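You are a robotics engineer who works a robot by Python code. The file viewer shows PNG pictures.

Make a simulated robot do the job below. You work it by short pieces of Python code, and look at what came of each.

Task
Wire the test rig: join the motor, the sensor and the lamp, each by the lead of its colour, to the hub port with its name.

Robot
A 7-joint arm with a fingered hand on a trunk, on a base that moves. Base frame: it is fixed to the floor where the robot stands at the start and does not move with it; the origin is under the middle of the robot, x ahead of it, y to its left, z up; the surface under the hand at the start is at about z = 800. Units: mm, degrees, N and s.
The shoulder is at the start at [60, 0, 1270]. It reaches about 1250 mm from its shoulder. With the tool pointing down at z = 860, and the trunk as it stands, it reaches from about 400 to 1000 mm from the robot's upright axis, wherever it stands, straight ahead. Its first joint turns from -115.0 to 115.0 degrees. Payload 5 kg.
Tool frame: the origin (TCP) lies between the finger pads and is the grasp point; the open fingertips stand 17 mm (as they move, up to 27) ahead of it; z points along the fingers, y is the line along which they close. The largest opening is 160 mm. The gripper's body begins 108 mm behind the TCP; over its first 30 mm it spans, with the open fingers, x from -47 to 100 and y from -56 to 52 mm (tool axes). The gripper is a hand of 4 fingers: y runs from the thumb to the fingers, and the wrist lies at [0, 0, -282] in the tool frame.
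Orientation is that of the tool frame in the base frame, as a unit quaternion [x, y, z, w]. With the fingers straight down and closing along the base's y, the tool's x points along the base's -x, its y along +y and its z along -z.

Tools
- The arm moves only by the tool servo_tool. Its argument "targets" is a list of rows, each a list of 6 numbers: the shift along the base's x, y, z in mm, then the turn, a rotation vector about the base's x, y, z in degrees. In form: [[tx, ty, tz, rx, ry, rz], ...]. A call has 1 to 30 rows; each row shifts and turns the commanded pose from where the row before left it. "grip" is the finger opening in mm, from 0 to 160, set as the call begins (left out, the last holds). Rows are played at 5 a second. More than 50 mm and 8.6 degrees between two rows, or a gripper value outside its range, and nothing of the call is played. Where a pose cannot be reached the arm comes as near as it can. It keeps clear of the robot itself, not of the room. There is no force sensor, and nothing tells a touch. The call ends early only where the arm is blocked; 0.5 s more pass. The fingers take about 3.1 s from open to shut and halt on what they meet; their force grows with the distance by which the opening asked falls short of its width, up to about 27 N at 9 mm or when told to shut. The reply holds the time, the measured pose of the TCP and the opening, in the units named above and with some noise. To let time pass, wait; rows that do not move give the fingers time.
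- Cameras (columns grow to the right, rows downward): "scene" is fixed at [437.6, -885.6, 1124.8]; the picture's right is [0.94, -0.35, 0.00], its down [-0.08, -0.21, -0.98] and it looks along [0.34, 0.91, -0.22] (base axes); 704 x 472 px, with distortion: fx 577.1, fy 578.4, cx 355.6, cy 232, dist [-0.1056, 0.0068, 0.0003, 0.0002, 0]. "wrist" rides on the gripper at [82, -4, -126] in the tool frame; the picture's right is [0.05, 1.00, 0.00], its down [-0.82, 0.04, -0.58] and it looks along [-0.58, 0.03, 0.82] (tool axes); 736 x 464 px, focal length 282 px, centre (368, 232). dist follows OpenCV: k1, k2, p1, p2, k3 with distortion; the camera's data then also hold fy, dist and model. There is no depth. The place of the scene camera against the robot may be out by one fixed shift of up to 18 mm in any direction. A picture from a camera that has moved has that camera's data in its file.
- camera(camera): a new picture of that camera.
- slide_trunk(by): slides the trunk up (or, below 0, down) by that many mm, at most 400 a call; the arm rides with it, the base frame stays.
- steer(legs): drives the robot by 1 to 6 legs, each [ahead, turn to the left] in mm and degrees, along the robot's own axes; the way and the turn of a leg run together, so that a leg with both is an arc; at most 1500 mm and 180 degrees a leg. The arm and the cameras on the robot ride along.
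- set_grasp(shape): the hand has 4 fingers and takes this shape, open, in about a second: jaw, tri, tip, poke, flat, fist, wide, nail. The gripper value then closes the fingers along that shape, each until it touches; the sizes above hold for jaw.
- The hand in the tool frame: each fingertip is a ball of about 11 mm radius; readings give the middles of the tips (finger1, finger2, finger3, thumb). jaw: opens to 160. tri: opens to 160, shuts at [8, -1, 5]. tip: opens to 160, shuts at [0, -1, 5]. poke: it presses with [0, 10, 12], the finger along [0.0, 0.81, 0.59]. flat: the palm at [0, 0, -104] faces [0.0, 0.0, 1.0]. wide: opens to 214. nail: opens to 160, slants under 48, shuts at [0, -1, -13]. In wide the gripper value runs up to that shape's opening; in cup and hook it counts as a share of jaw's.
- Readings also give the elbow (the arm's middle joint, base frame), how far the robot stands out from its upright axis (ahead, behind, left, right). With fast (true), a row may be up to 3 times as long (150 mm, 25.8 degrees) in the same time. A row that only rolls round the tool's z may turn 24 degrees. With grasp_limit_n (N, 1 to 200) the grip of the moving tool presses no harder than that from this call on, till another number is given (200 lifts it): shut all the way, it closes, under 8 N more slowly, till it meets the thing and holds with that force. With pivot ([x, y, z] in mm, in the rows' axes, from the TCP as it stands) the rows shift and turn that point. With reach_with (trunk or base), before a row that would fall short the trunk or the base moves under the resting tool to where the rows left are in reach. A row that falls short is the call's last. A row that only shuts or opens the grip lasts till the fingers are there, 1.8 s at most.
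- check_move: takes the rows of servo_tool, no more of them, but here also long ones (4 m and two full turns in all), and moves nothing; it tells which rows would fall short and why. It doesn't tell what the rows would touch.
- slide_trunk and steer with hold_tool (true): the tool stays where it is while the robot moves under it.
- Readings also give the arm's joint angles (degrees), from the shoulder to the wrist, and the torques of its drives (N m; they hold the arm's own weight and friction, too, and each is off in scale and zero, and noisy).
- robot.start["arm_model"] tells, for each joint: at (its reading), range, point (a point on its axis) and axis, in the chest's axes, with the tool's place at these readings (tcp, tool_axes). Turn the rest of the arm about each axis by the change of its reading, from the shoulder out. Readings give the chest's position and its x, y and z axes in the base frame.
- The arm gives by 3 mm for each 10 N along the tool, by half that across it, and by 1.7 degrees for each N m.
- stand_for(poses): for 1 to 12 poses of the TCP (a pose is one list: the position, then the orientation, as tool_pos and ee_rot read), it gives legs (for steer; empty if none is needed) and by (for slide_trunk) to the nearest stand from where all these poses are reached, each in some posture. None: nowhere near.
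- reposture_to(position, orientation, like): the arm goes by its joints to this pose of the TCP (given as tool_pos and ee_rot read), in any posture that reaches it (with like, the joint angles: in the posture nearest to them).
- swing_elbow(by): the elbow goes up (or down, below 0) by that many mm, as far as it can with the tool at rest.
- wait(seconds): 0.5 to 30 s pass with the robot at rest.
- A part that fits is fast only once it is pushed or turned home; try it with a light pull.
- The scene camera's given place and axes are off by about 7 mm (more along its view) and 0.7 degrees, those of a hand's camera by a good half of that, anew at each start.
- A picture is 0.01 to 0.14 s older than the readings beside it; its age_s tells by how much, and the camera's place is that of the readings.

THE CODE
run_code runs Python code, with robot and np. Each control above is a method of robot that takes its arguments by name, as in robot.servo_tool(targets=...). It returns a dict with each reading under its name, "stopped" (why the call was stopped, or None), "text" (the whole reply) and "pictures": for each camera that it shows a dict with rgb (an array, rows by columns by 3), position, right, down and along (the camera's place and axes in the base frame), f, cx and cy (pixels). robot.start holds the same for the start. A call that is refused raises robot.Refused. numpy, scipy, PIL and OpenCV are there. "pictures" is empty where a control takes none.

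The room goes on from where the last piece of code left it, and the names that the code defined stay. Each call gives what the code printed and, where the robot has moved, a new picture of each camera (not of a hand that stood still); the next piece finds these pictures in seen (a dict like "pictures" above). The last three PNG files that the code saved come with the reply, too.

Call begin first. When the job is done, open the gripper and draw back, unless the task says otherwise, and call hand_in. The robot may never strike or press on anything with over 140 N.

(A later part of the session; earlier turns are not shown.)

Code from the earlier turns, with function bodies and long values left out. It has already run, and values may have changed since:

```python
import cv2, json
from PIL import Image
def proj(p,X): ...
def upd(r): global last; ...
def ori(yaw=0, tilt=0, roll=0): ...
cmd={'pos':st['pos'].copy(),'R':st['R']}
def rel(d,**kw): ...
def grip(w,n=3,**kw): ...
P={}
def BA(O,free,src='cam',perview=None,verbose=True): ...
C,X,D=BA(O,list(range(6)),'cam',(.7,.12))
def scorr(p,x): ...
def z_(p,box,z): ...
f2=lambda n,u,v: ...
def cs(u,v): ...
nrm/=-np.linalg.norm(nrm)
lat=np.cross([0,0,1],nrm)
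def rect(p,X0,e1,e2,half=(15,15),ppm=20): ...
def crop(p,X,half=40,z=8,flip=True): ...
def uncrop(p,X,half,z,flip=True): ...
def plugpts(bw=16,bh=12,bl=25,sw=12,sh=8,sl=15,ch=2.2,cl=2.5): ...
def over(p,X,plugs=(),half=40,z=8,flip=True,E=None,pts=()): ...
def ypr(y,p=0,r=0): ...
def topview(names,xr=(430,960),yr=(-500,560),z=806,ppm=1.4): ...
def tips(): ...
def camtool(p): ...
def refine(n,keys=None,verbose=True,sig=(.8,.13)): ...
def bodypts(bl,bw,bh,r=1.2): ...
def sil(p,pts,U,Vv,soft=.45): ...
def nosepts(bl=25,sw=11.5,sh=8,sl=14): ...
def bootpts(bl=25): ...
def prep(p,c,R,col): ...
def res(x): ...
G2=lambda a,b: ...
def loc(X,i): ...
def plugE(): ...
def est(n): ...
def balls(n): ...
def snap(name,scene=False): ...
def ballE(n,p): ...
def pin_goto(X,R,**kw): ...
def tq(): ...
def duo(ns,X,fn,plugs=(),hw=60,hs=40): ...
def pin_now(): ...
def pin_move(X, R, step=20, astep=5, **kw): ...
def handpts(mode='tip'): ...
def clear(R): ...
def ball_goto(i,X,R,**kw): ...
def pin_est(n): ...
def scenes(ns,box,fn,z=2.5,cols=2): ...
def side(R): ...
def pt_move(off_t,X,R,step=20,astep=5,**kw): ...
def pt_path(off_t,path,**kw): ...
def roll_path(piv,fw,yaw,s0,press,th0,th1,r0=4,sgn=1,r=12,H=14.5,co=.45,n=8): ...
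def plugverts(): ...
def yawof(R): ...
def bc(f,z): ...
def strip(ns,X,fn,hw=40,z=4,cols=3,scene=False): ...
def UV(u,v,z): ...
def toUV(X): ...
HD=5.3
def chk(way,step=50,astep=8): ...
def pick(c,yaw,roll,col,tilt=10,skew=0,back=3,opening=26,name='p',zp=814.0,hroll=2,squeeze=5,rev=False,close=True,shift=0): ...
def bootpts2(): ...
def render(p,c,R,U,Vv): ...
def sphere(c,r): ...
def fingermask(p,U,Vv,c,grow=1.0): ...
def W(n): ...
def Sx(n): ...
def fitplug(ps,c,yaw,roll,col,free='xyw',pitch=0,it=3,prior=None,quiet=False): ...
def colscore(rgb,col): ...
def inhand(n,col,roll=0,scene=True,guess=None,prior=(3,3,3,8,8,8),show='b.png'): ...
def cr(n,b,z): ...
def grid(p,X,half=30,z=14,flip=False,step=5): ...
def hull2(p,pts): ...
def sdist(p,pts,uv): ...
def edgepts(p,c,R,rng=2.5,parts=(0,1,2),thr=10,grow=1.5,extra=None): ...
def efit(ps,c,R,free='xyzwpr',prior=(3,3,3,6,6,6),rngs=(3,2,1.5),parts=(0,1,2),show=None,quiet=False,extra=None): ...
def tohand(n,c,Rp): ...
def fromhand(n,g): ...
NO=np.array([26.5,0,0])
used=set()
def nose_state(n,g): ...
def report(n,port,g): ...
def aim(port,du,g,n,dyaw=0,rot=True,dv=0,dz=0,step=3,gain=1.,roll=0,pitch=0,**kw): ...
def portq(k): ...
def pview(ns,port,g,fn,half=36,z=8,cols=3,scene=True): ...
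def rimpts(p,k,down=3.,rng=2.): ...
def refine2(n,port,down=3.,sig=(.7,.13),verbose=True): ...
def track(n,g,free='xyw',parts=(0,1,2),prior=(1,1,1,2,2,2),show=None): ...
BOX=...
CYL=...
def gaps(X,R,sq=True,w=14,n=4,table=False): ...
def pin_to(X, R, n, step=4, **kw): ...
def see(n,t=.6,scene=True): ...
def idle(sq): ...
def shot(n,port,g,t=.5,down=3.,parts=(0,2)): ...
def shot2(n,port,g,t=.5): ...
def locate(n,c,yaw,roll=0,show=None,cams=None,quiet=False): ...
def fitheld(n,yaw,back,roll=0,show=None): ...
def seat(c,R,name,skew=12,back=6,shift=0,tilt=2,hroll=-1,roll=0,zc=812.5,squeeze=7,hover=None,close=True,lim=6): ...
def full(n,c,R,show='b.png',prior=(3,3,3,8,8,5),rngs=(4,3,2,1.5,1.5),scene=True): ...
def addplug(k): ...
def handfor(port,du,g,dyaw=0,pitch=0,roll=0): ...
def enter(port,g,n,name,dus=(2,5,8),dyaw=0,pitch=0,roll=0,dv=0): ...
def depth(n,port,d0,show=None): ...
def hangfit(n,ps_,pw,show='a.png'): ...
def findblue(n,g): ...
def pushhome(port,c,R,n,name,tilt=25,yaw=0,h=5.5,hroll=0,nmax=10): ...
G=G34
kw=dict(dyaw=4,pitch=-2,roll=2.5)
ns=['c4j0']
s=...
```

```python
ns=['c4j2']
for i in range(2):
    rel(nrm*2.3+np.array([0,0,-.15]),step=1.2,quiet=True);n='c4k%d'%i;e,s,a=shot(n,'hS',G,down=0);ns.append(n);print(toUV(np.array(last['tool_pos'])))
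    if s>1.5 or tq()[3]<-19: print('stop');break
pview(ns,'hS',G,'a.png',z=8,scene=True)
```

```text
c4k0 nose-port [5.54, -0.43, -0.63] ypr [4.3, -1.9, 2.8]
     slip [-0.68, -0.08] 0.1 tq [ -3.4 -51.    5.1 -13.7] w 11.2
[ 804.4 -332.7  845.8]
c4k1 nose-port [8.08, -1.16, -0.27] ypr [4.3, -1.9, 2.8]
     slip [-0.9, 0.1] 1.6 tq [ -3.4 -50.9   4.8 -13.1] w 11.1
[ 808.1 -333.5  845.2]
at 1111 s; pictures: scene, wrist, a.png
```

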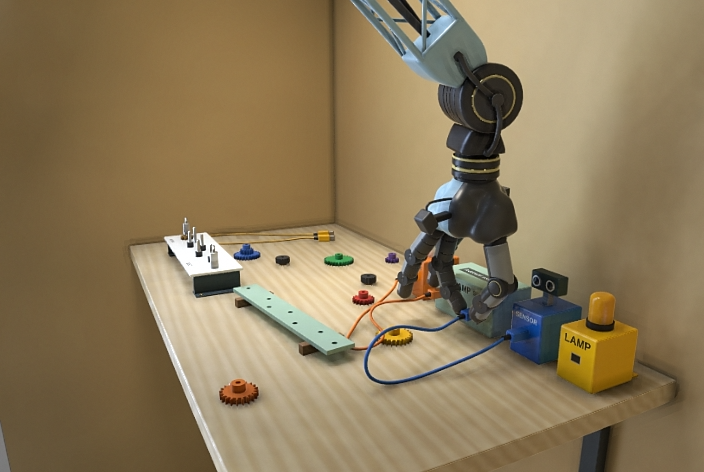

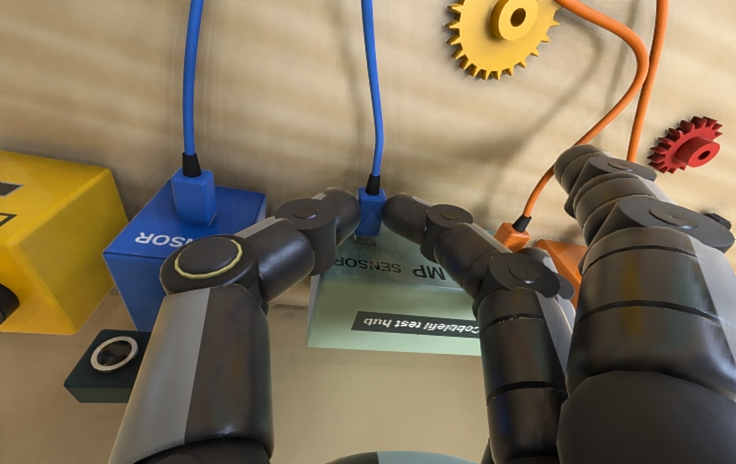

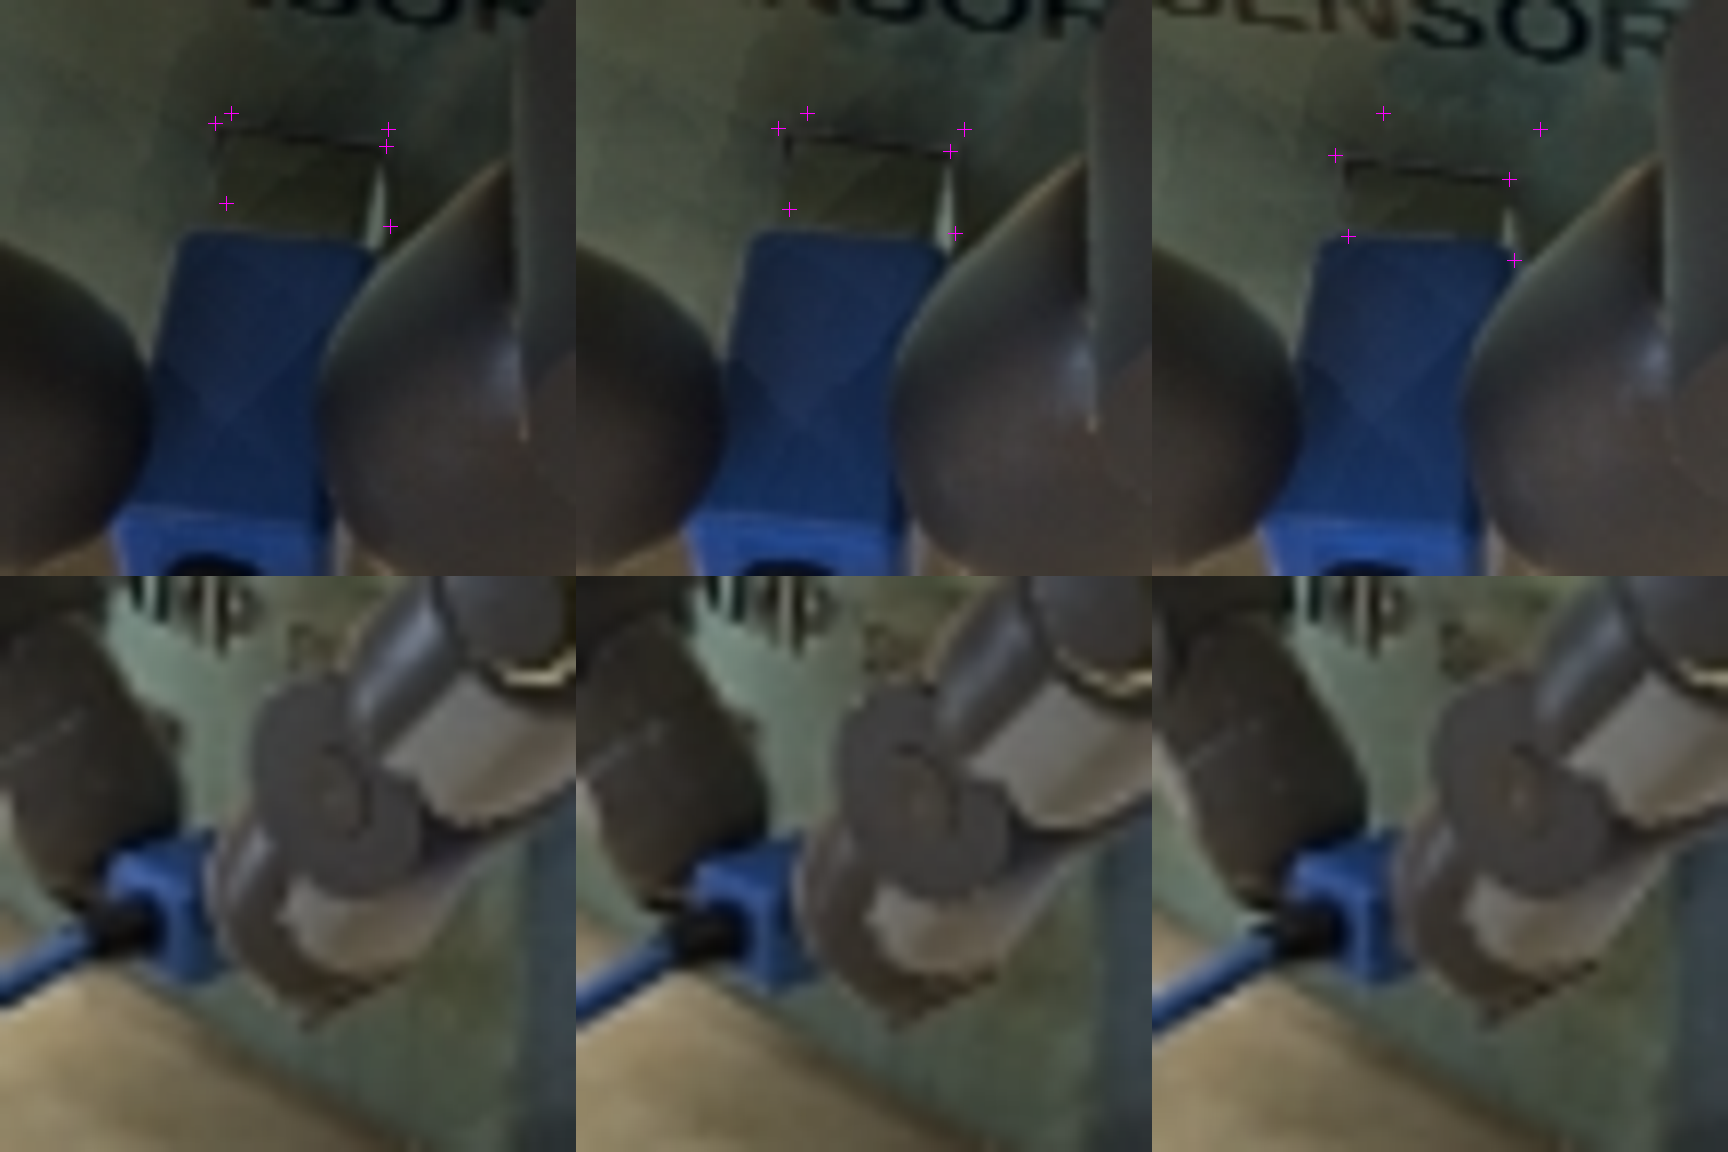

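```python
rel(nrm*1.6+lat*.3,step=1.2,quiet=True);e,s,a=shot('c4k2','hS',G,down=0)
rel(-nrm*1,quiet=True)
print('gaps open',gaps(pin_est('c4k2'),cmd['R'],False,26,n=4))
grip(26,5,grasp_limit_n=200);used.add('hS')
pin_move(pin_now()+[0,0,26]-nrm*12,None,step=6);see('c50')
c,R=depth('c50','hS',7.5,'b.png')
```

```text
c4k2 nose-port [8.94, -2.23, -0.6] ypr [4.3, -1.8, 2.8]
     slip [-1.22, 0.36] 2.5 tq [ -4.6 -49.4   4.9 -14.4] w 11.1
gaps open [(5.5, 'thM', 'Sbox'), (5.8, 'thD', 'Sbox'), (6.2, 'th', 'hub'), (11.4, 'iF', 'hub')]
t 1115.0 pos [ 836.  -257.5  845.8] err [ 1.7 -1.7 -3.3] rot err [ 0.4 -0.5  0.1] w 26.5 q [  33.4   67.9   22.8   72.3  -21.4   43.3 -115.3] 
t 1116.4 pos [ 823.3 -257.7  872.1] err [ 0.9 -0.8 -3. ] rot err [ 0.2 -0.7  0.2] w 26.5 q [  34.6   64.5   23.2   75.9  -21.2   43.1 -115.1] 
c50 pinch [798.2, -333.4, 868.3] w 26.5 tq [ -2.3 -49.1   3.5 -12.5]
c50 depth 6.93 dv -2.47 yaw 0.3
at 1117 s; pictures: scene, wrist, b.png
```

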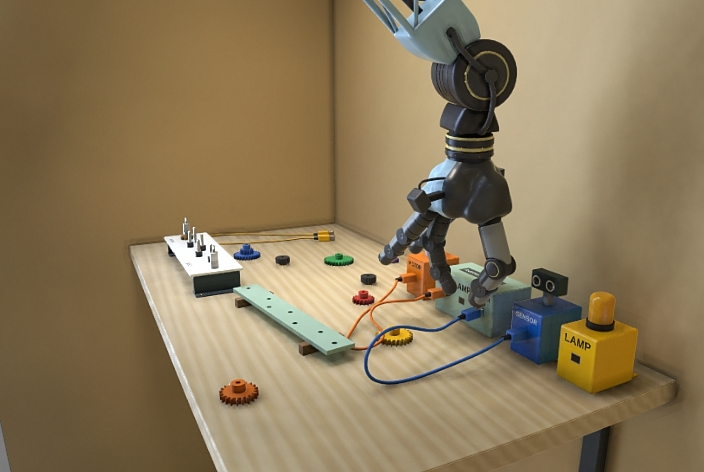

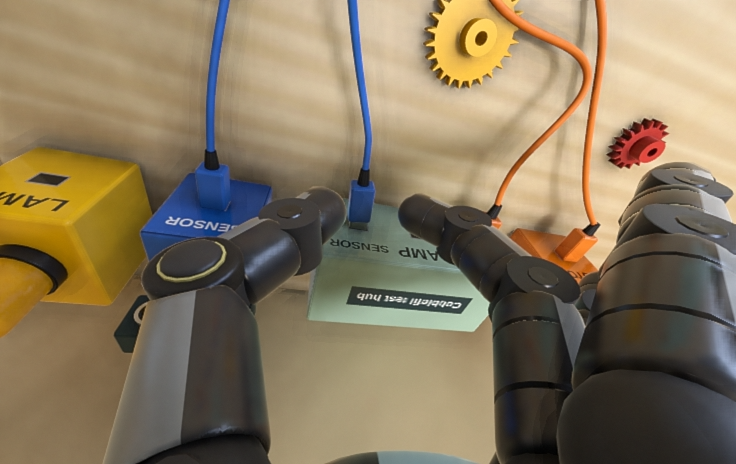

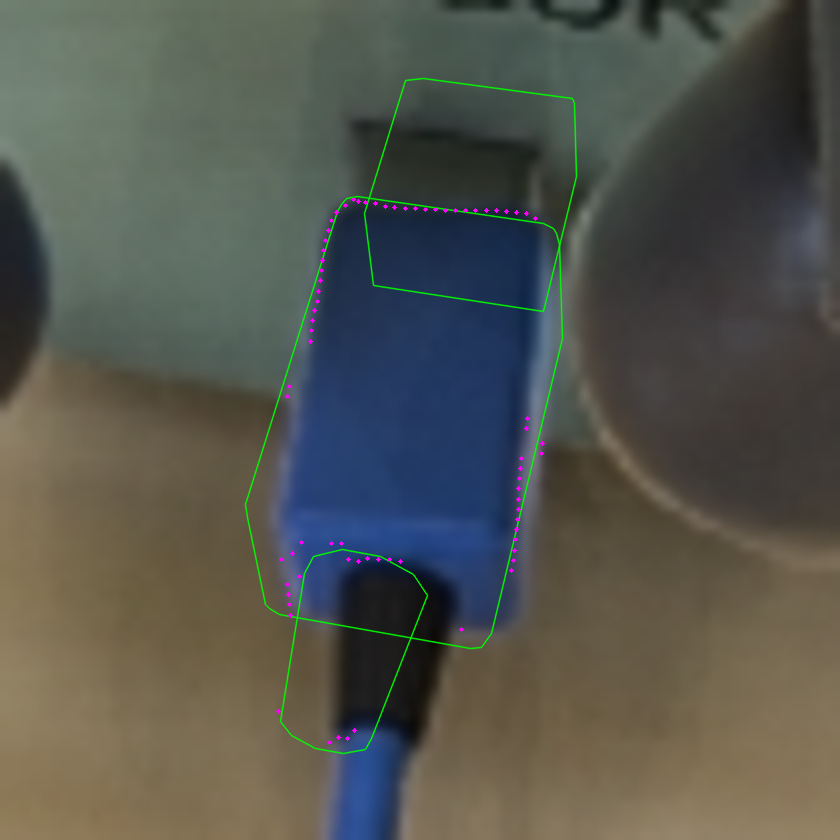

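```python
pin_move(pin_now()+[0,0,10]-nrm*22,None,step=6);see('c51')
print(D['c50'],D['c51']);refine('c51',keys=['L','hL'],verbose=True)
c,R=efit([W('c51')],P['hS']+nrm*(7-26.5)-lat*2,ypr(HD+6),'xyw',parts=(0,2),rngs=(5,4,3,2,1.5),show='a.png',quiet=True)
print(toUV(c+R.apply(NO))-toUV(P['hS']),yawof(R)-HD)
```

```text
t 1118.4 pos [ 800.4 -259.5  882.1] err [-0.1 -0.6 -3. ] rot err [ 0.2 -0.7  0.2] w 26.5 q [  36.    62.    23.2   80.6  -21.3   41.1 -115. ] 
c51 pinch [774.2, -332.7, 877.9] w 26.5 tq [ -2.3 -47.3   3.  -12.5]
[-0.7 -0.3 -0.3 -0.   0.1 -0.1] [ 0.6  0.2  0.  -0.  -0.   0.1]
c51 ['hL', 'L'] [0.59, 0.16, 0.03, -0.01, -0.05, 0.05] res 0.03
[ 6.4 -0.1  0. ] 6.777148116425397
at 1119 s; pictures: scene, wrist, a.png
```

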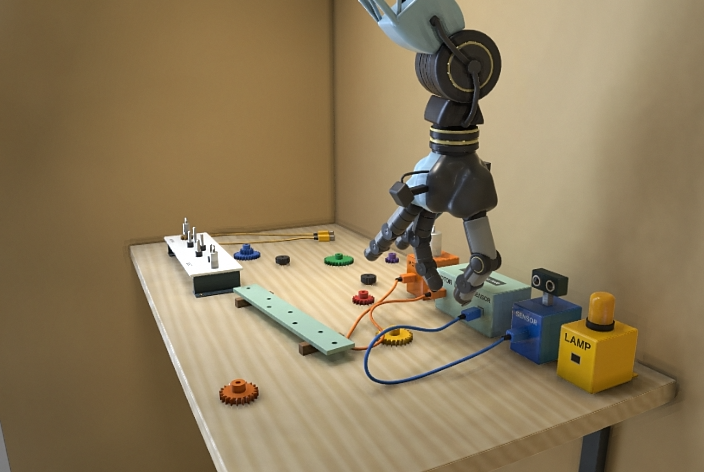

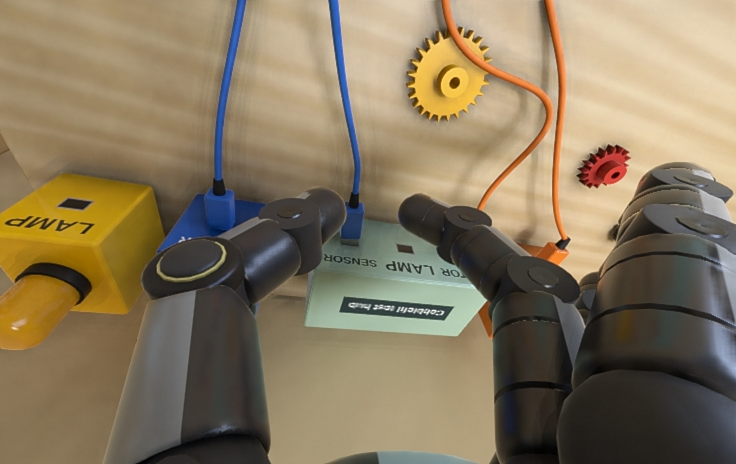

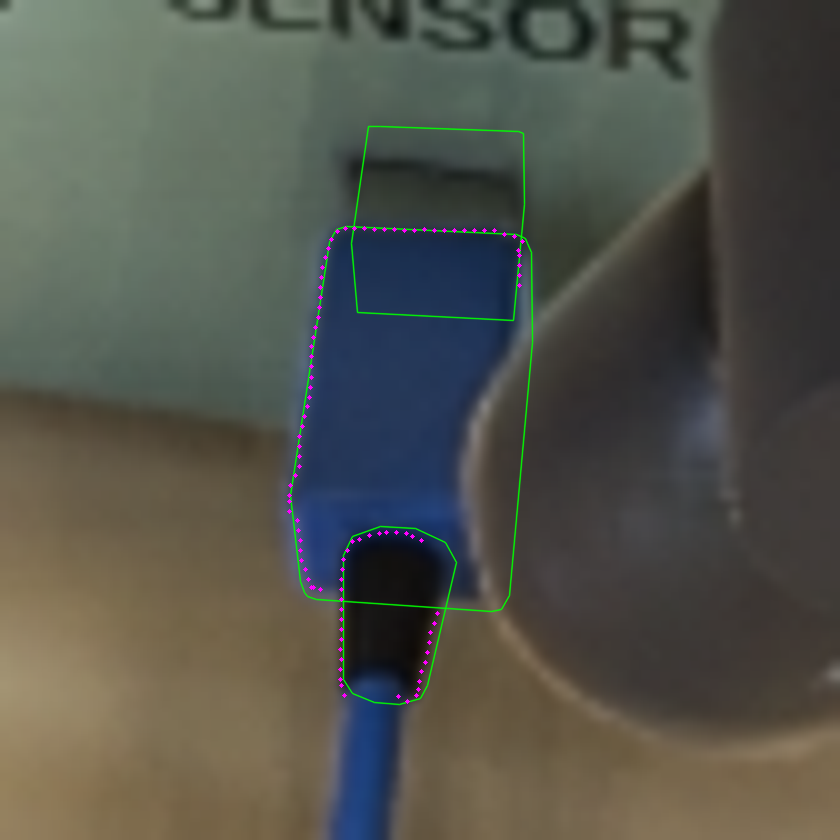

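```python
grip(5,8);see('c52')
for hr in (0,2,3):
  for yw in (0,4,-4):
    Rg=ori(HD+yw,25,hr);v1=toUV(P['hS'])[1]-1.6
    print(hr,yw,gaps(UV(801.5,v1,842.5),Rg,False,5,n=3))
print(last['fingertips'])
```

```text
t 1121.4 pos [ 800.5 -259.2  881.9] err [ 0.  -0.3 -3.2] rot err [ 0.3 -0.6  0.2] w 4.3 q [  36.    62.    23.2   80.5  -21.3   41.3 -115. ] 
c52 pinch [774.2, -332.7, 877.8] w 4.3 tq [ -2.8 -47.5   3.  -12.5]
0 0 [(5.9, 'iF', 'hub'), (16.4, 'iF', 'Mbox'), (18.8, 'th', 'hub')]
0 4 [(13.5, 'iF', 'hub'), (17.9, 'th', 'hub'), (20.5, 'iF', 'Mbox')]
0 -4 [(-0.2, 'iF', 'hub'), (15.5, 'iF', 'Mbox'), (16.2, 'iFd', 'hub')]
2 0 [(7.0, 'iF', 'hub'), (18.4, 'iF', 'Mbox'), (18.8, 'th', 'hub')]
2 4 [(14.2, 'iF', 'hub'), (17.9, 'th', 'hub'), (21.7, 'f', 'hub')]
2 -4 [(1.7, 'iF', 'hub'), (17.7, 'iF', 'Mbox'), (19.8, 'th', 'hub')]
3 0 [(7.9, 'iF', 'hub'), (18.8, 'th', 'hub'), (19.7, 'iF', 'Mbox')]
3 4 [(14.8, 'iF', 'hub'), (17.9, 'th', 'hub'), (21.7, 'f', 'hub')]
3 -4 [(3.1, 'iF', 'hub'), (19.0, 'iF', 'Mbox'), (19.8, 'th', 'hub')]
[[30.3, 124.8, -15.2], [-0.1, 11.2, 6.3], [-30.3, 124.7, -15.2], [-0.3, -15.3, 3.9]]
at 1122 s; pictures: scene, wrist
```

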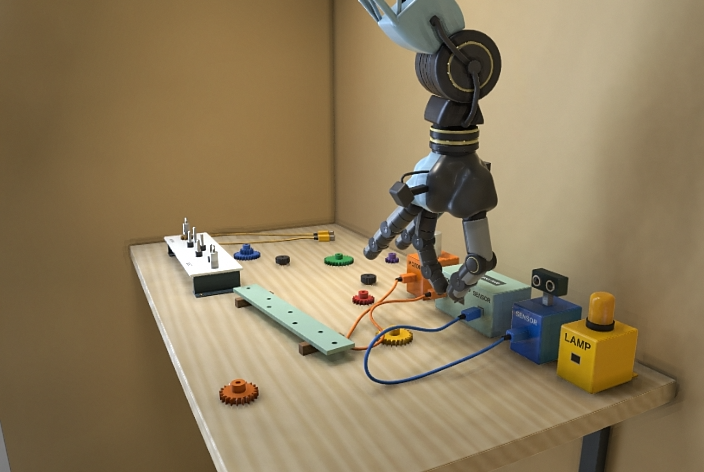

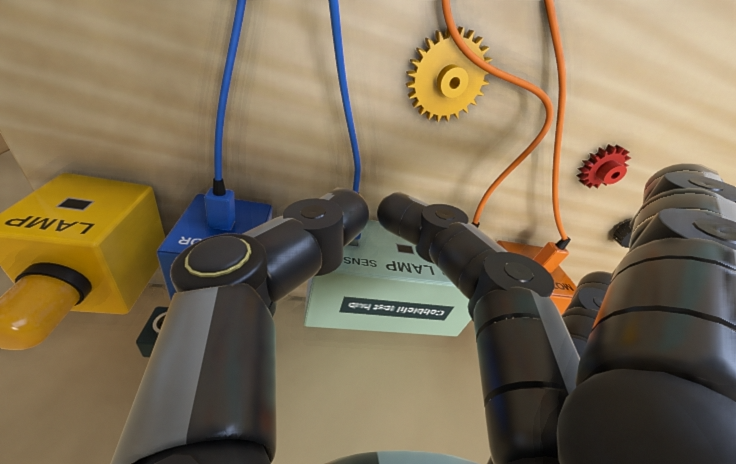

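```python
ns=pushhome('hS',c,R,'c52','c6',yaw=1)
A=[over(W(n),P['hS']-nrm*15,(),40,6,True) for n in ns[-4:]]
Image.fromarray(np.hstack(A)).save('b.png')
```

```text
gaps at end [(7.7, 'iF', 'hub'), (17.2, 'iF', 'Mbox'), (18.6, 'th', 'hub')] start [(18.8, 'iF', 'hub'), (26.4, 'iF', 'plughM')]
t 1123.7 pos [ 813.4 -263.1  862. ] err [ 1.2 -1.1 -2.7] rot err [-0.3 -0.4  0.2] w 4.4 q [  37.9   58.9   19.8   95.9  -20.8    6.1 -106.8] 
c60 pinch [788.3, -338.5, 859.5] w 4.4 tq [ -2.2 -44.6   3.3 -10. ]
t 1125.7 pos [ 812.6 -262.4  843.9] err [ 1.5 -1.4 -3.1] rot err [-0.3 -0.4  0.2] w 4.4 q [  37.4   60.6   19.2   95.4  -21.2    4.9 -106.6] 
c61 pinch [788.7, -338.1, 840.4] w 4.4 tq [ -1.7 -45.2   2.1  -8.8]
c6p0 pinch [792.3, -337.2, 841.3] w 4.5 tq [ -1.8 -45.    3.   -9.9]
c6p1 pinch [792.0, -334.4, 842.9] w 5.6 tq [ -2.8 -46.    4.2 -10.8]
[[30.0, 112.0, -5.3], [-0.3, 12.6, 5.7], [-29.6, 113.0, -6.2], [-0.2, -14.1, 4.0]]
at 1129 s; pictures: scene, wrist, b.png
```

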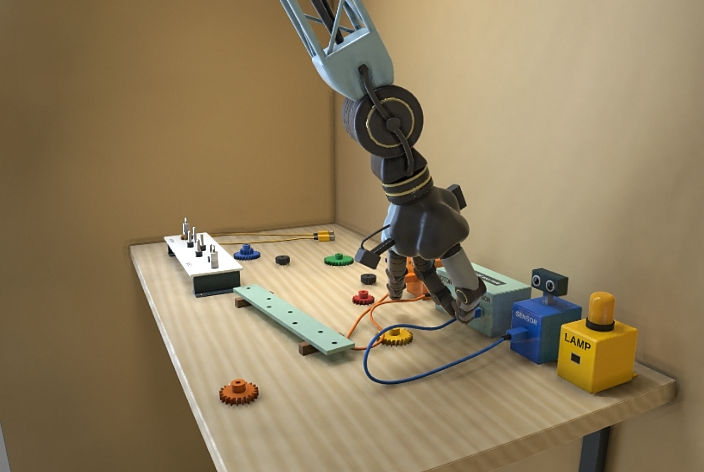

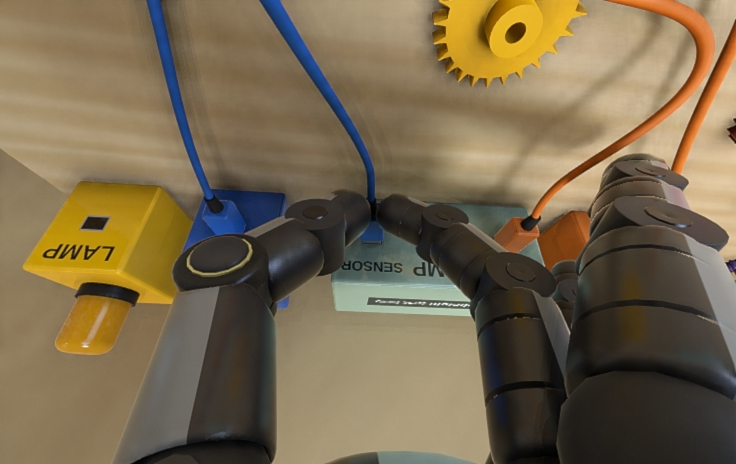

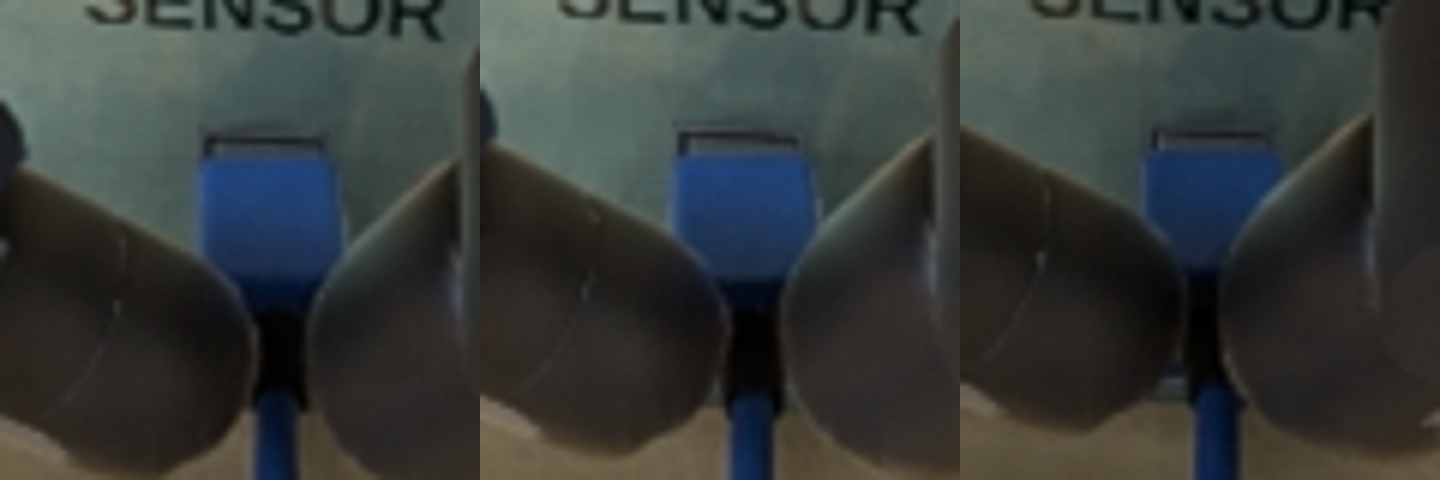

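```python
see('c6q');print(last['fingertips'])
Rg=cmd['R'];v1=toUV(P['hS'])[1]-1.6
for sq in (False,True):
    print(sq,gaps(UV(801.5,v1,842.5),Rg,sq,5,n=4))
```

```text
c6q pinch [792.0, -334.3, 842.9] w 6.2 tq [ -3.3 -44.7   4.4  -9.5]
[[29.8, 114.9, -7.0], [-0.3, 12.6, 5.7], [-29.7, 111.0, -4.1], [-0.2, -14.1, 4.0]]
False [(7.7, 'iF', 'hub'), (17.2, 'iF', 'Mbox'), (18.6, 'th', 'hub'), (21.0, 'f', 'hub')]
True [(-3.9, 'iF', 'hub'), (-1.1, 'iFm', 'hub'), (3.9, 'iF', 'plughM'), (7.7, 'iF', 'hub')]
at 1130 s; pictures: scene, wrist
```

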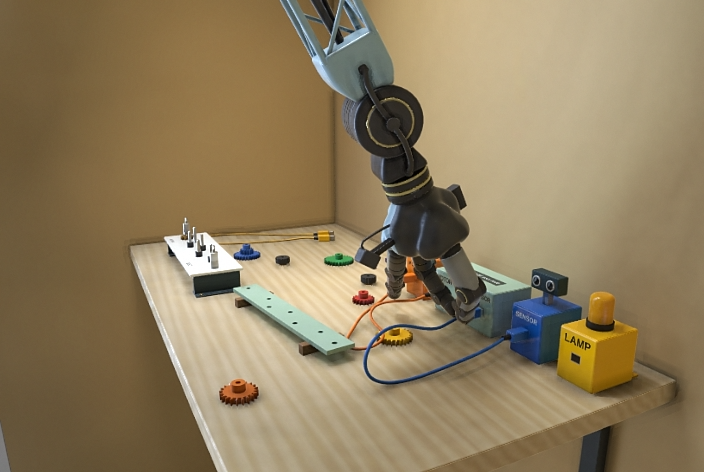

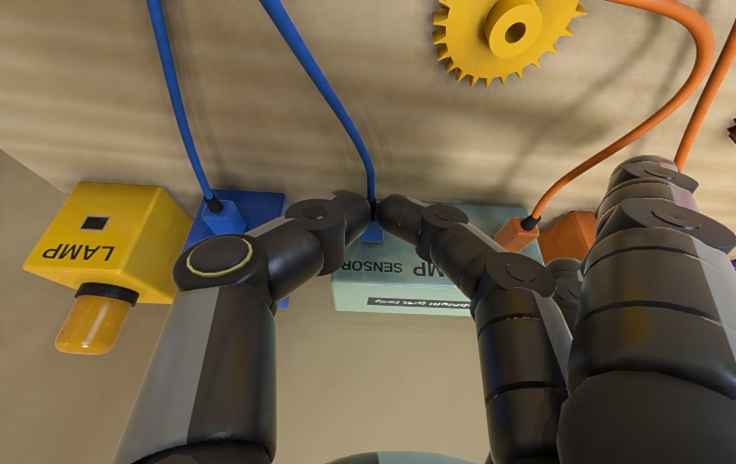

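```python
for yw in (4,6,8):
    Rg=ori(HD+yw,25,0);print(yw,gaps(UV(802,v1,842.5),Rg,True,5,n=4))
rel(-nrm*6+np.array([0,0,8]),step=3,quiet=True);grip(9,2);grip(5,4)
Rg=ori(HD+6,25,0)
pin_move(pin_now()+[0,0,6]-nrm*4,Rg,step=4);see('c6r');print(last['fingertips'])
c2,R2=efit([W('c6r')],c,R,'xyw',parts=(0,2),rngs=(4,3,2,1.5),show='a.png',quiet=True)
print(toUV(c2+R2.apply(NO))-toUV(P['hS']),yawof(R2)-HD)
```

```text
4 [(0.8, 'iF', 'hub'), (3.9, 'iF', 'plughM'), (4.3, 'iFm', 'hub'), (11.5, 'iFd', 'hub')]
6 [(3.9, 'iF', 'plughM'), (4.2, 'iF', 'hub'), (8.2, 'iFm', 'hub'), (9.9, 'iF', 'boothM')]
8 [(3.9, 'iF', 'plughM'), (7.7, 'iF', 'hub'), (8.4, 'iF', 'boothM'), (12.2, 'iFm', 'hub')]
t 1131.9 pos [ 810.5 -259.6  854. ] err [ 0.1 -2.2 -2.6] rot err [-0.3 -0.4  0.3] w 8.5 q [  37.3   59.5   19.3   96.1  -21.2    5.2 -106.2] 
t 1133.3 pos [ 810.5 -259.6  854. ] err [ 0.1 -2.2 -2.6] rot err [-0.3 -0.4  0.3] w 4.7 q [  37.3   59.5   19.3   96.1  -21.2    5.2 -106.2] 
t 1134.2 pos [ 807.  -258.1  859.5] err [ 0.6 -0.1 -3.1] rot err [ 0.  -0.4 -0. ] w 4.3 q [  41.4   60.    23.7   96.2  -24.1    7.5 -110.3] 
c6r pinch [782.2, -333.2, 856.5] w 4.3 tq [ -2.8 -43.7   4.7  -8.7]
[[29.0, 124.8, -15.0], [-1.4, 12.1, 6.0], [-29.5, 123.7, -14.6], [0.0, -14.6, 4.4]]
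[ 8.5 -0.2  0. ] 4.020149945543355
at 1135 s; pictures: scene, wrist, a.png
```

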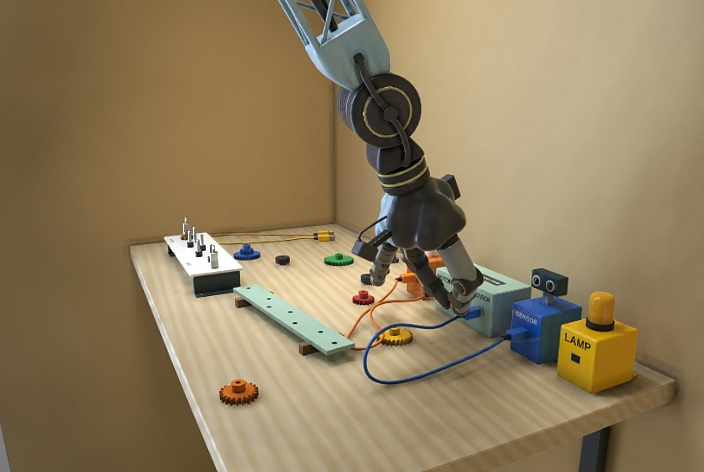

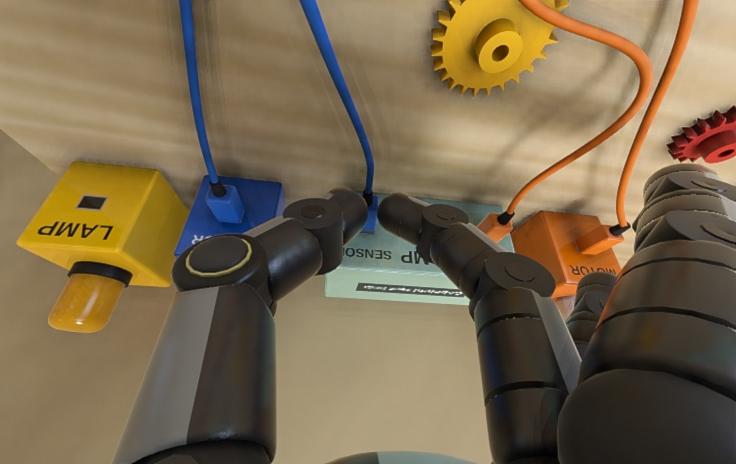

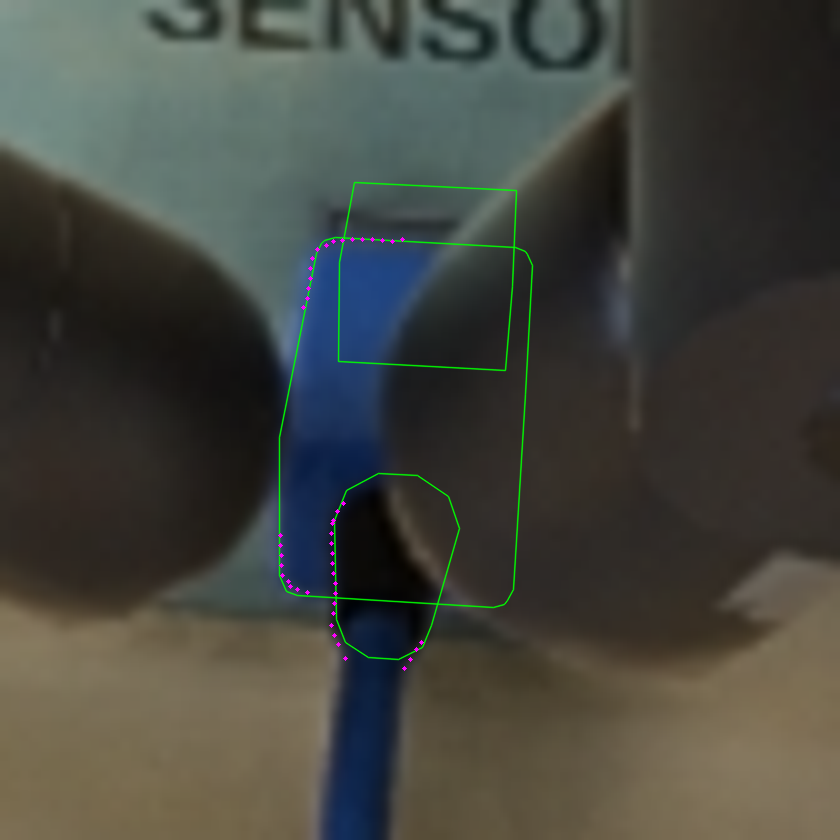

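```python
def pushhome(port,c,R,n,name,tilt=25,yaw=0,h=5.5,hroll=0,nmax=10,idlestop=115):
    Rg=ori(HD+yaw,tilt,hroll);v1=toUV(P[port])[1]-1.6;v0=toUV(c+R.apply([-16,0,0]))[1]-1.6;u0=toUV(c)[0]-25
    print('gaps at end',gaps(UV(801.5,v1,837+h),Rg,False,5,n=3),'swept',gaps(UV(801.5,v1,837+h),Rg,True,5,n=2))
    pin_to(UV(u0,v0,858),Rg,n,step=6);see(name+'0')
    pin_to(UV(u0,v0,837+h-.7),Rg,name+'0',step=4);see(name+'1');n=name+'1';t0=tq()[3];ns=[n];hi=0
    for i in range(nmax):
        q=toUV(pin_est(n));f=np.clip((q[0]+2-(u0+3))/5.,0,1);v=v0+(v1-v0)*f
        rel(nrm*(3.5 if i==0 else 2.2)+(lat*(v-q[1])+np.array([0,0,837+h-.7*(1-f)-q[2]]))*.5,step=1.8,quiet=True)
        n=name+'p%d'%i;see(n,.5);ns.append(n);q=toUV(pin_est(n))
        if q[0]>802.8 or tq()[3]<t0-13 or last['fingertips'][2][1]<idlestop or (q[0]>800 and tq()[3]<t0-10.5): break
    print(last['fingertips']);return ns
ns=pushhome('hS',c2-nrm*.5,R2,'c6r','c7',yaw=5,idlestop=0)
A=[over(W(n),P['hS']-nrm*15,(),40,6,True) for n in ns[-4:]]
Image.fromarray(np.hstack(A)).save('b.png')
```

```text
gaps at end [(15.5, 'iF', 'hub'), (17.6, 'th', 'hub'), (21.9, 'iF', 'Mbox')] swept [(3.0, 'iF', 'hub'), (3.9, 'iF', 'plughM')]
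t 1135.7 pos [ 814.  -260.9  861.3] err [ 0.8 -1.4 -2.8] rot err [ 0.2 -0.3  0.4] w 4.3 q [  41.    60.3   23.7   95.   -23.9    8.3 -109.8] 
c70 pinch [790.3, -335.4, 858.2] w 4.3 tq [ -1.5 -43.9   3.8  -9.8]
t 1137.8 pos [ 813.3 -259.3  844.2] err [ 1.6  0.3 -3.5] rot err [ 0.3 -0.5  0.3] w 4.3 q [  40.6   61.7   23.    94.6  -24.2    7.1 -109.7] 
c71 pinch [788.8, -334.4, 841.4] w 4.3 tq [ -2.3 -44.9   3.1  -8.3]
c7p0 pinch [792.1, -335.3, 842.1] w 5.8 tq [ -3.  -44.9   4.8  -9.4]
c7p1 pinch [793.8, -335.6, 841.8] w 3.8 tq [ -4.5 -46.2   5.4 -10.6]
c7p2 pinch [794.7, -333.8, 841.7] w 6.1 tq [ -3.6 -46.4   6.1 -10.1]
c7p3 pinch [796.6, -334.5, 842.2] w 6.9 tq [ -5.1 -48.6   5.8 -13. ]
c7p4 pinch [796.6, -332.8, 843.4] w 6.6 tq [ -6.2 -49.    8.4 -14. ]
c7p5 pinch [797.5, -331.7, 842.6] w 6.2 tq [ -6.7 -48.8   9.5 -15.4]
c7p6 pinch [801.2, -330.3, 842.2] w 7.1 tq [ -7.8 -48.6   9.2 -16.1]
c7p7 pinch [801.5, -333.1, 842.0] w 7.1 tq [ -6.9 -49.5   8.7 -17.8]
c7p8 pinch [802.3, -333.5, 842.0] w 7.3 tq [ -9.9 -50.1  11.4 -20.1]
[[29.7, 94.0, 4.2], [0.3, 13.8, 5.7], [-30.0, 94.8, 3.7], [0.4, -13.7, 4.1]]
at 1153 s; pictures: scene, wrist, b.png
```

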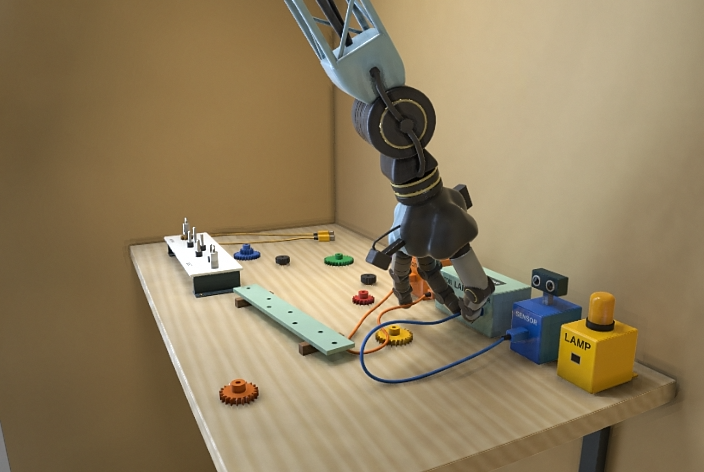

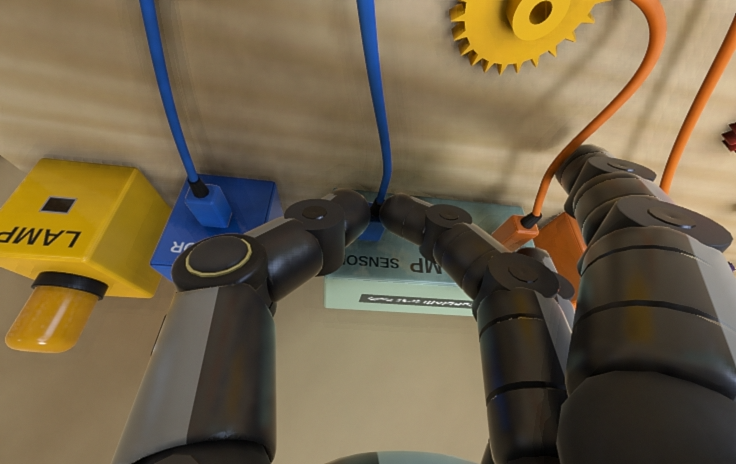

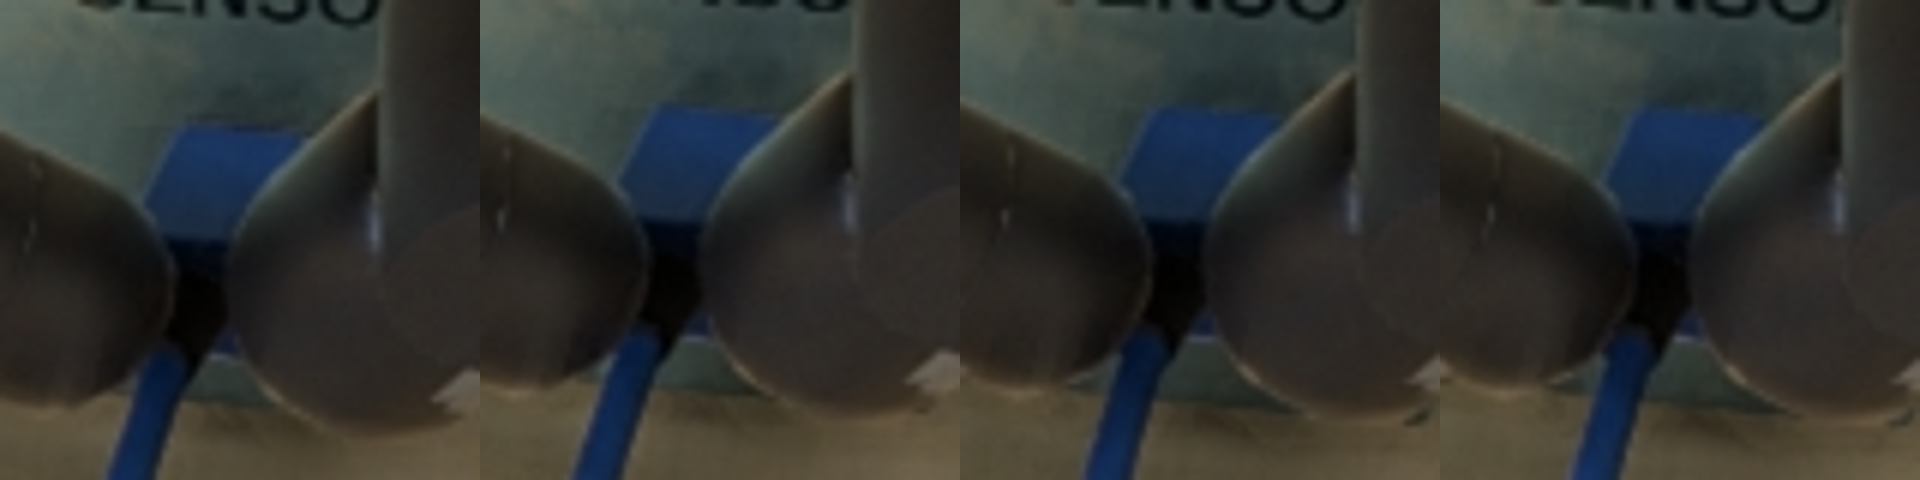

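```python
rel(-nrm*7+np.array([0,0,1]),step=3,quiet=True);grip(14,3)
rel(-nrm*6+np.array([0,0,14]),step=4,quiet=True)
grip(40,4)
pin_move(UV(778,-322,885),ori(HD,5,0),step=6);see('c80')
c,R=depth('c80','hS',14,'a.png')
COL='o'
for k in('hM','M'):
    try: depth('c80',k,14)
    except Exception as e: print(k,e)
COL='b';depth('c80','S',14)
```

```text
t 1155.4 pos [ 828.1 -255.2  846.5] err [ 2.6  0.2 -3.2] rot err [-0.1 -0.8  0. ] w 12.9 q [  39.2   62.    22.6   93.   -24.2    7.6 -108.7] 
t 1158.1 pos [ 823.8 -257.5  860.4] err [ 4.3 -1.5 -3.3] rot err [-0.1 -0.8  0. ] w 38.9 q [  39.9   60.4   23.1   94.4  -24.2    8.  -108.6] 
t 1159.9 pos [ 804.1 -248.7  888. ] err [ 0.2 -0.9 -2.2] rot err [-0.1 -0.4  0.3] w 39.0 q [  28.8   58.2   14.8   84.8  -18.3   34.3 -102.2] 
c80 pinch [779.2, -323.4, 883.3] w 39.0 tq [ -0.8 -46.2  -0.1 -12.5]
c80 depth 13.71 dv -0.11 yaw -0.5
c80 depth 15.58 dv -0.13 yaw -0.2
c80 depth 13.37 dv 0.67 yaw 1.0
c80 depth 13.91 dv -0.56 yaw -0.4
at 1161 s; pictures: scene, wrist, a.png
```

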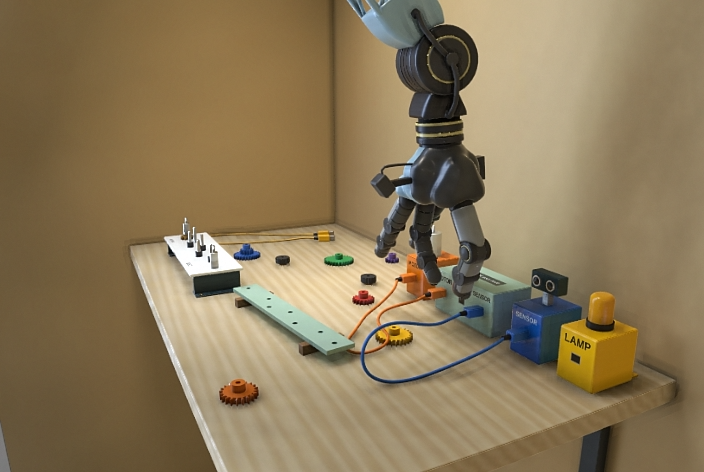

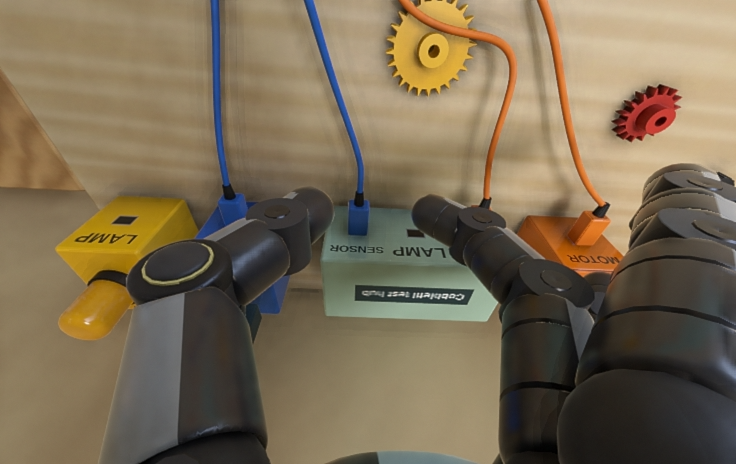

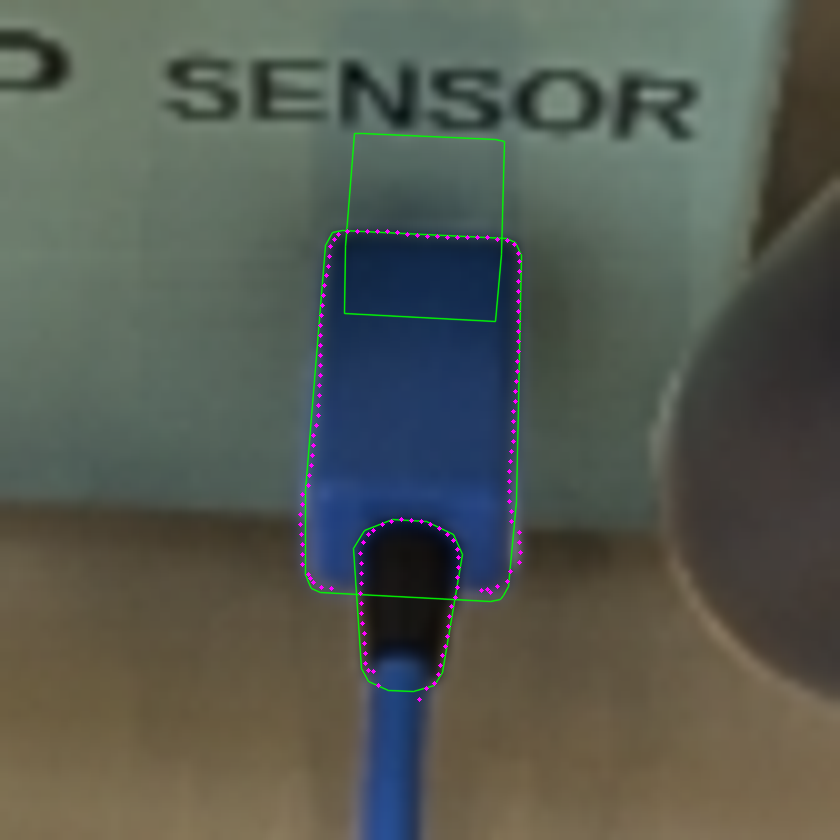

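```python
addplug('hS')
print(CYL);print(BOX)
pin_move(UV(740,-340,960),ori(HD,5,0),step=25)
pin_move(UV(700,-380,1020),ori(HD,-20,0),step=25);see('ov1')
def topmap(p,u0,u1,v0,v1,z=805,s=2.):
    us=np.arange(u1,u0,-1/s);vs=np.arange(v1,v0,-1/s);Vv,Uu=np.meshgrid(vs,us)
    X=Uu[...,None]*nrm+Vv[...,None]*lat+np.array([0,0,z]);uv=proj(p,X.reshape(-1,3)).reshape(*Uu.shape,2).astype(np.float32)
    im=cv2.remap(np.ascontiguousarray(p['rgb']),uv[...,0],uv[...,1],cv2.INTER_CUBIC)
    for u in range(int(np.ceil(u0/50))*50,int(u1),50):
        y=int((u1-u)*s);cv2.line(im,(0,y),(12,y),(255,255,255),1);cv2.putText(im,str(u),(14,y+4),0,.45,(255,255,255),1)
        for v in range(int(np.ceil(v0/50))*50,int(v1),50): cv2.circle(im,(int((v1-v)*s),y),2,(255,255,255),-1)
    for v in range(int(np.ceil(v0/50))*50,int(v1),50):
        x=int((v1-v)*s);cv2.putText(im,str(v),(x-16,14),0,.45,(255,255,255),1)
    return im
Image.fromarray(topmap(W('ov1'),420,880,-580,-60)).save('b.png')
```

```text
{'ygear': (716, -292, 25, 823), 'rgear': (745, -141, 18, 823), 'sp1': (799, -64, 15, 817), 'ogear': (482, -356, 21, 823), 'ggear': (806, 86, 30, 823), 'sp2': (702, 124, 15, 816), 'bgear': (650, 209, 32, 830), 'pgear': (903, 40, 16, 823), 'board0': (618.0, -308.0, 28, 823), 'board1': (612.4285714285714, -281.7142857142857, 28, 823), 'board2': (606.8571428571429, -240.42857142857144, 28, 823), 'board3': (601.2857142857143, -199.14285714285714, 28, 823), 'board4': (595.7142857142857, -157.85714285714286, 28, 823), 'board5': (590.1428571428571, -116.57142857142858, 28, 823), 'board6': (584.5714285714286, -75.28571428571428, 28, 823), 'board7': (579.0, -34.0, 28, 823), 'ply10': (np.float64(837.0634283868409), np.float64(268.6793821333586), 7, 817.6), 'ply11': (np.float64(848.2921470763315), np.float64(264.44666709543293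), 7, 817.6), 'ply12': (np.float64(859.5208657658222), np.float64(260.2139520575073), 7, 817.6), 'ply13': (np.float64(868.8781313403979), np.float64(256.68668952590264), 7, 817.6), 'ply20': (np.float64(851.2934998869978), np.float64(306.24200452999787), 7, 817.6), 'ply21': (np.float64(862.5257723399142), np.float64(302.0187290779994), 7, 817.6), 'ply22': (np.float64(873.7580447928308), np.float64(297.7954536260009), 7, 817.6), 'ply23': (np.float64(883.118271836928), np.float64(294.27605741600223), 7, 817.6)}
{'Lbox': (832.2, 900, -533, -477, 803, 868), 'Sbox': (832.2, 900, -448, -392, 803, 868), 'hub': (832.2, 900, -355, -217, 803, 868), 'Mbox': (832.2, 900, -184, -128, 803, 868), 'can': (850, 882, -171, -141, 868, 925), 'head': (850, 880, -442, -398, 868, 918), 'bulb': (848, 884, -523, -487, 868, 920), 'wall': (951, 999, -999, 999, 0, 2000), 'lwall': (0, 999, 426, 999, 0, 2000), 'gbox': (438, 580, 0, 260, 803, 880), 'plugM': (807, 832.2, np.float64(-163.45763847453995), np.float64(-148.85763847453993), 830.7, 843.3), 'bootM': (797, 807, np.float64(-160.15763847453994), np.float64(-152.15763847453994), 833, 841), 'plughM': (807, 832.2, np.float64(-248.18580049576303), np.float64(-233.585800495763), 830.7, 843.3), 'boothM': (797, 807, np.float64(-244.88580049576302), np.float64(-236.88580049576302), 833, 841), 'plugS': (807, 832.2, np.float64(-427.8384911372468), np.float64(-413.2384911372468), 830.7, 843.3), 'bootS': (797, 807, np.float64(-424.5384911372468), np.float64(-416.5384911372468), 833, 841), 'plughS': (807, 832.2, np.float64(-337.9479574535637), np.float64(-323.34795745356365), 830.7, 843.3), 'boothS': (797, 807, np.float64(-334.64795745356366), np.float64(-326.64795745356366), 833, 841)}
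t 1161.8 pos [ 768.7 -270.   963.5] err [ 1.  -0.7 -1.7] rot err [-0.1 -0.4  0.3] w 39.0 q [  33.2   49.8   16.8   91.2  -17.5   36.6 -104.5] 
t 1163.3 pos [ 734.2 -313.3 1024.1] err [ 0.4 -0.7 -0.8] rot err [ 0.2 -0.7  0.3] w 39.0 q [  28.8   54.5   12.7   72.6  -19.3   72.5 -106.4] 
ov1 pinch [701.8, -379.9, 1020.2] w 39.0 tq [ -2.  -47.1  -1.4 -13.9]
at 1164 s; pictures: scene, wrist, b.png
```

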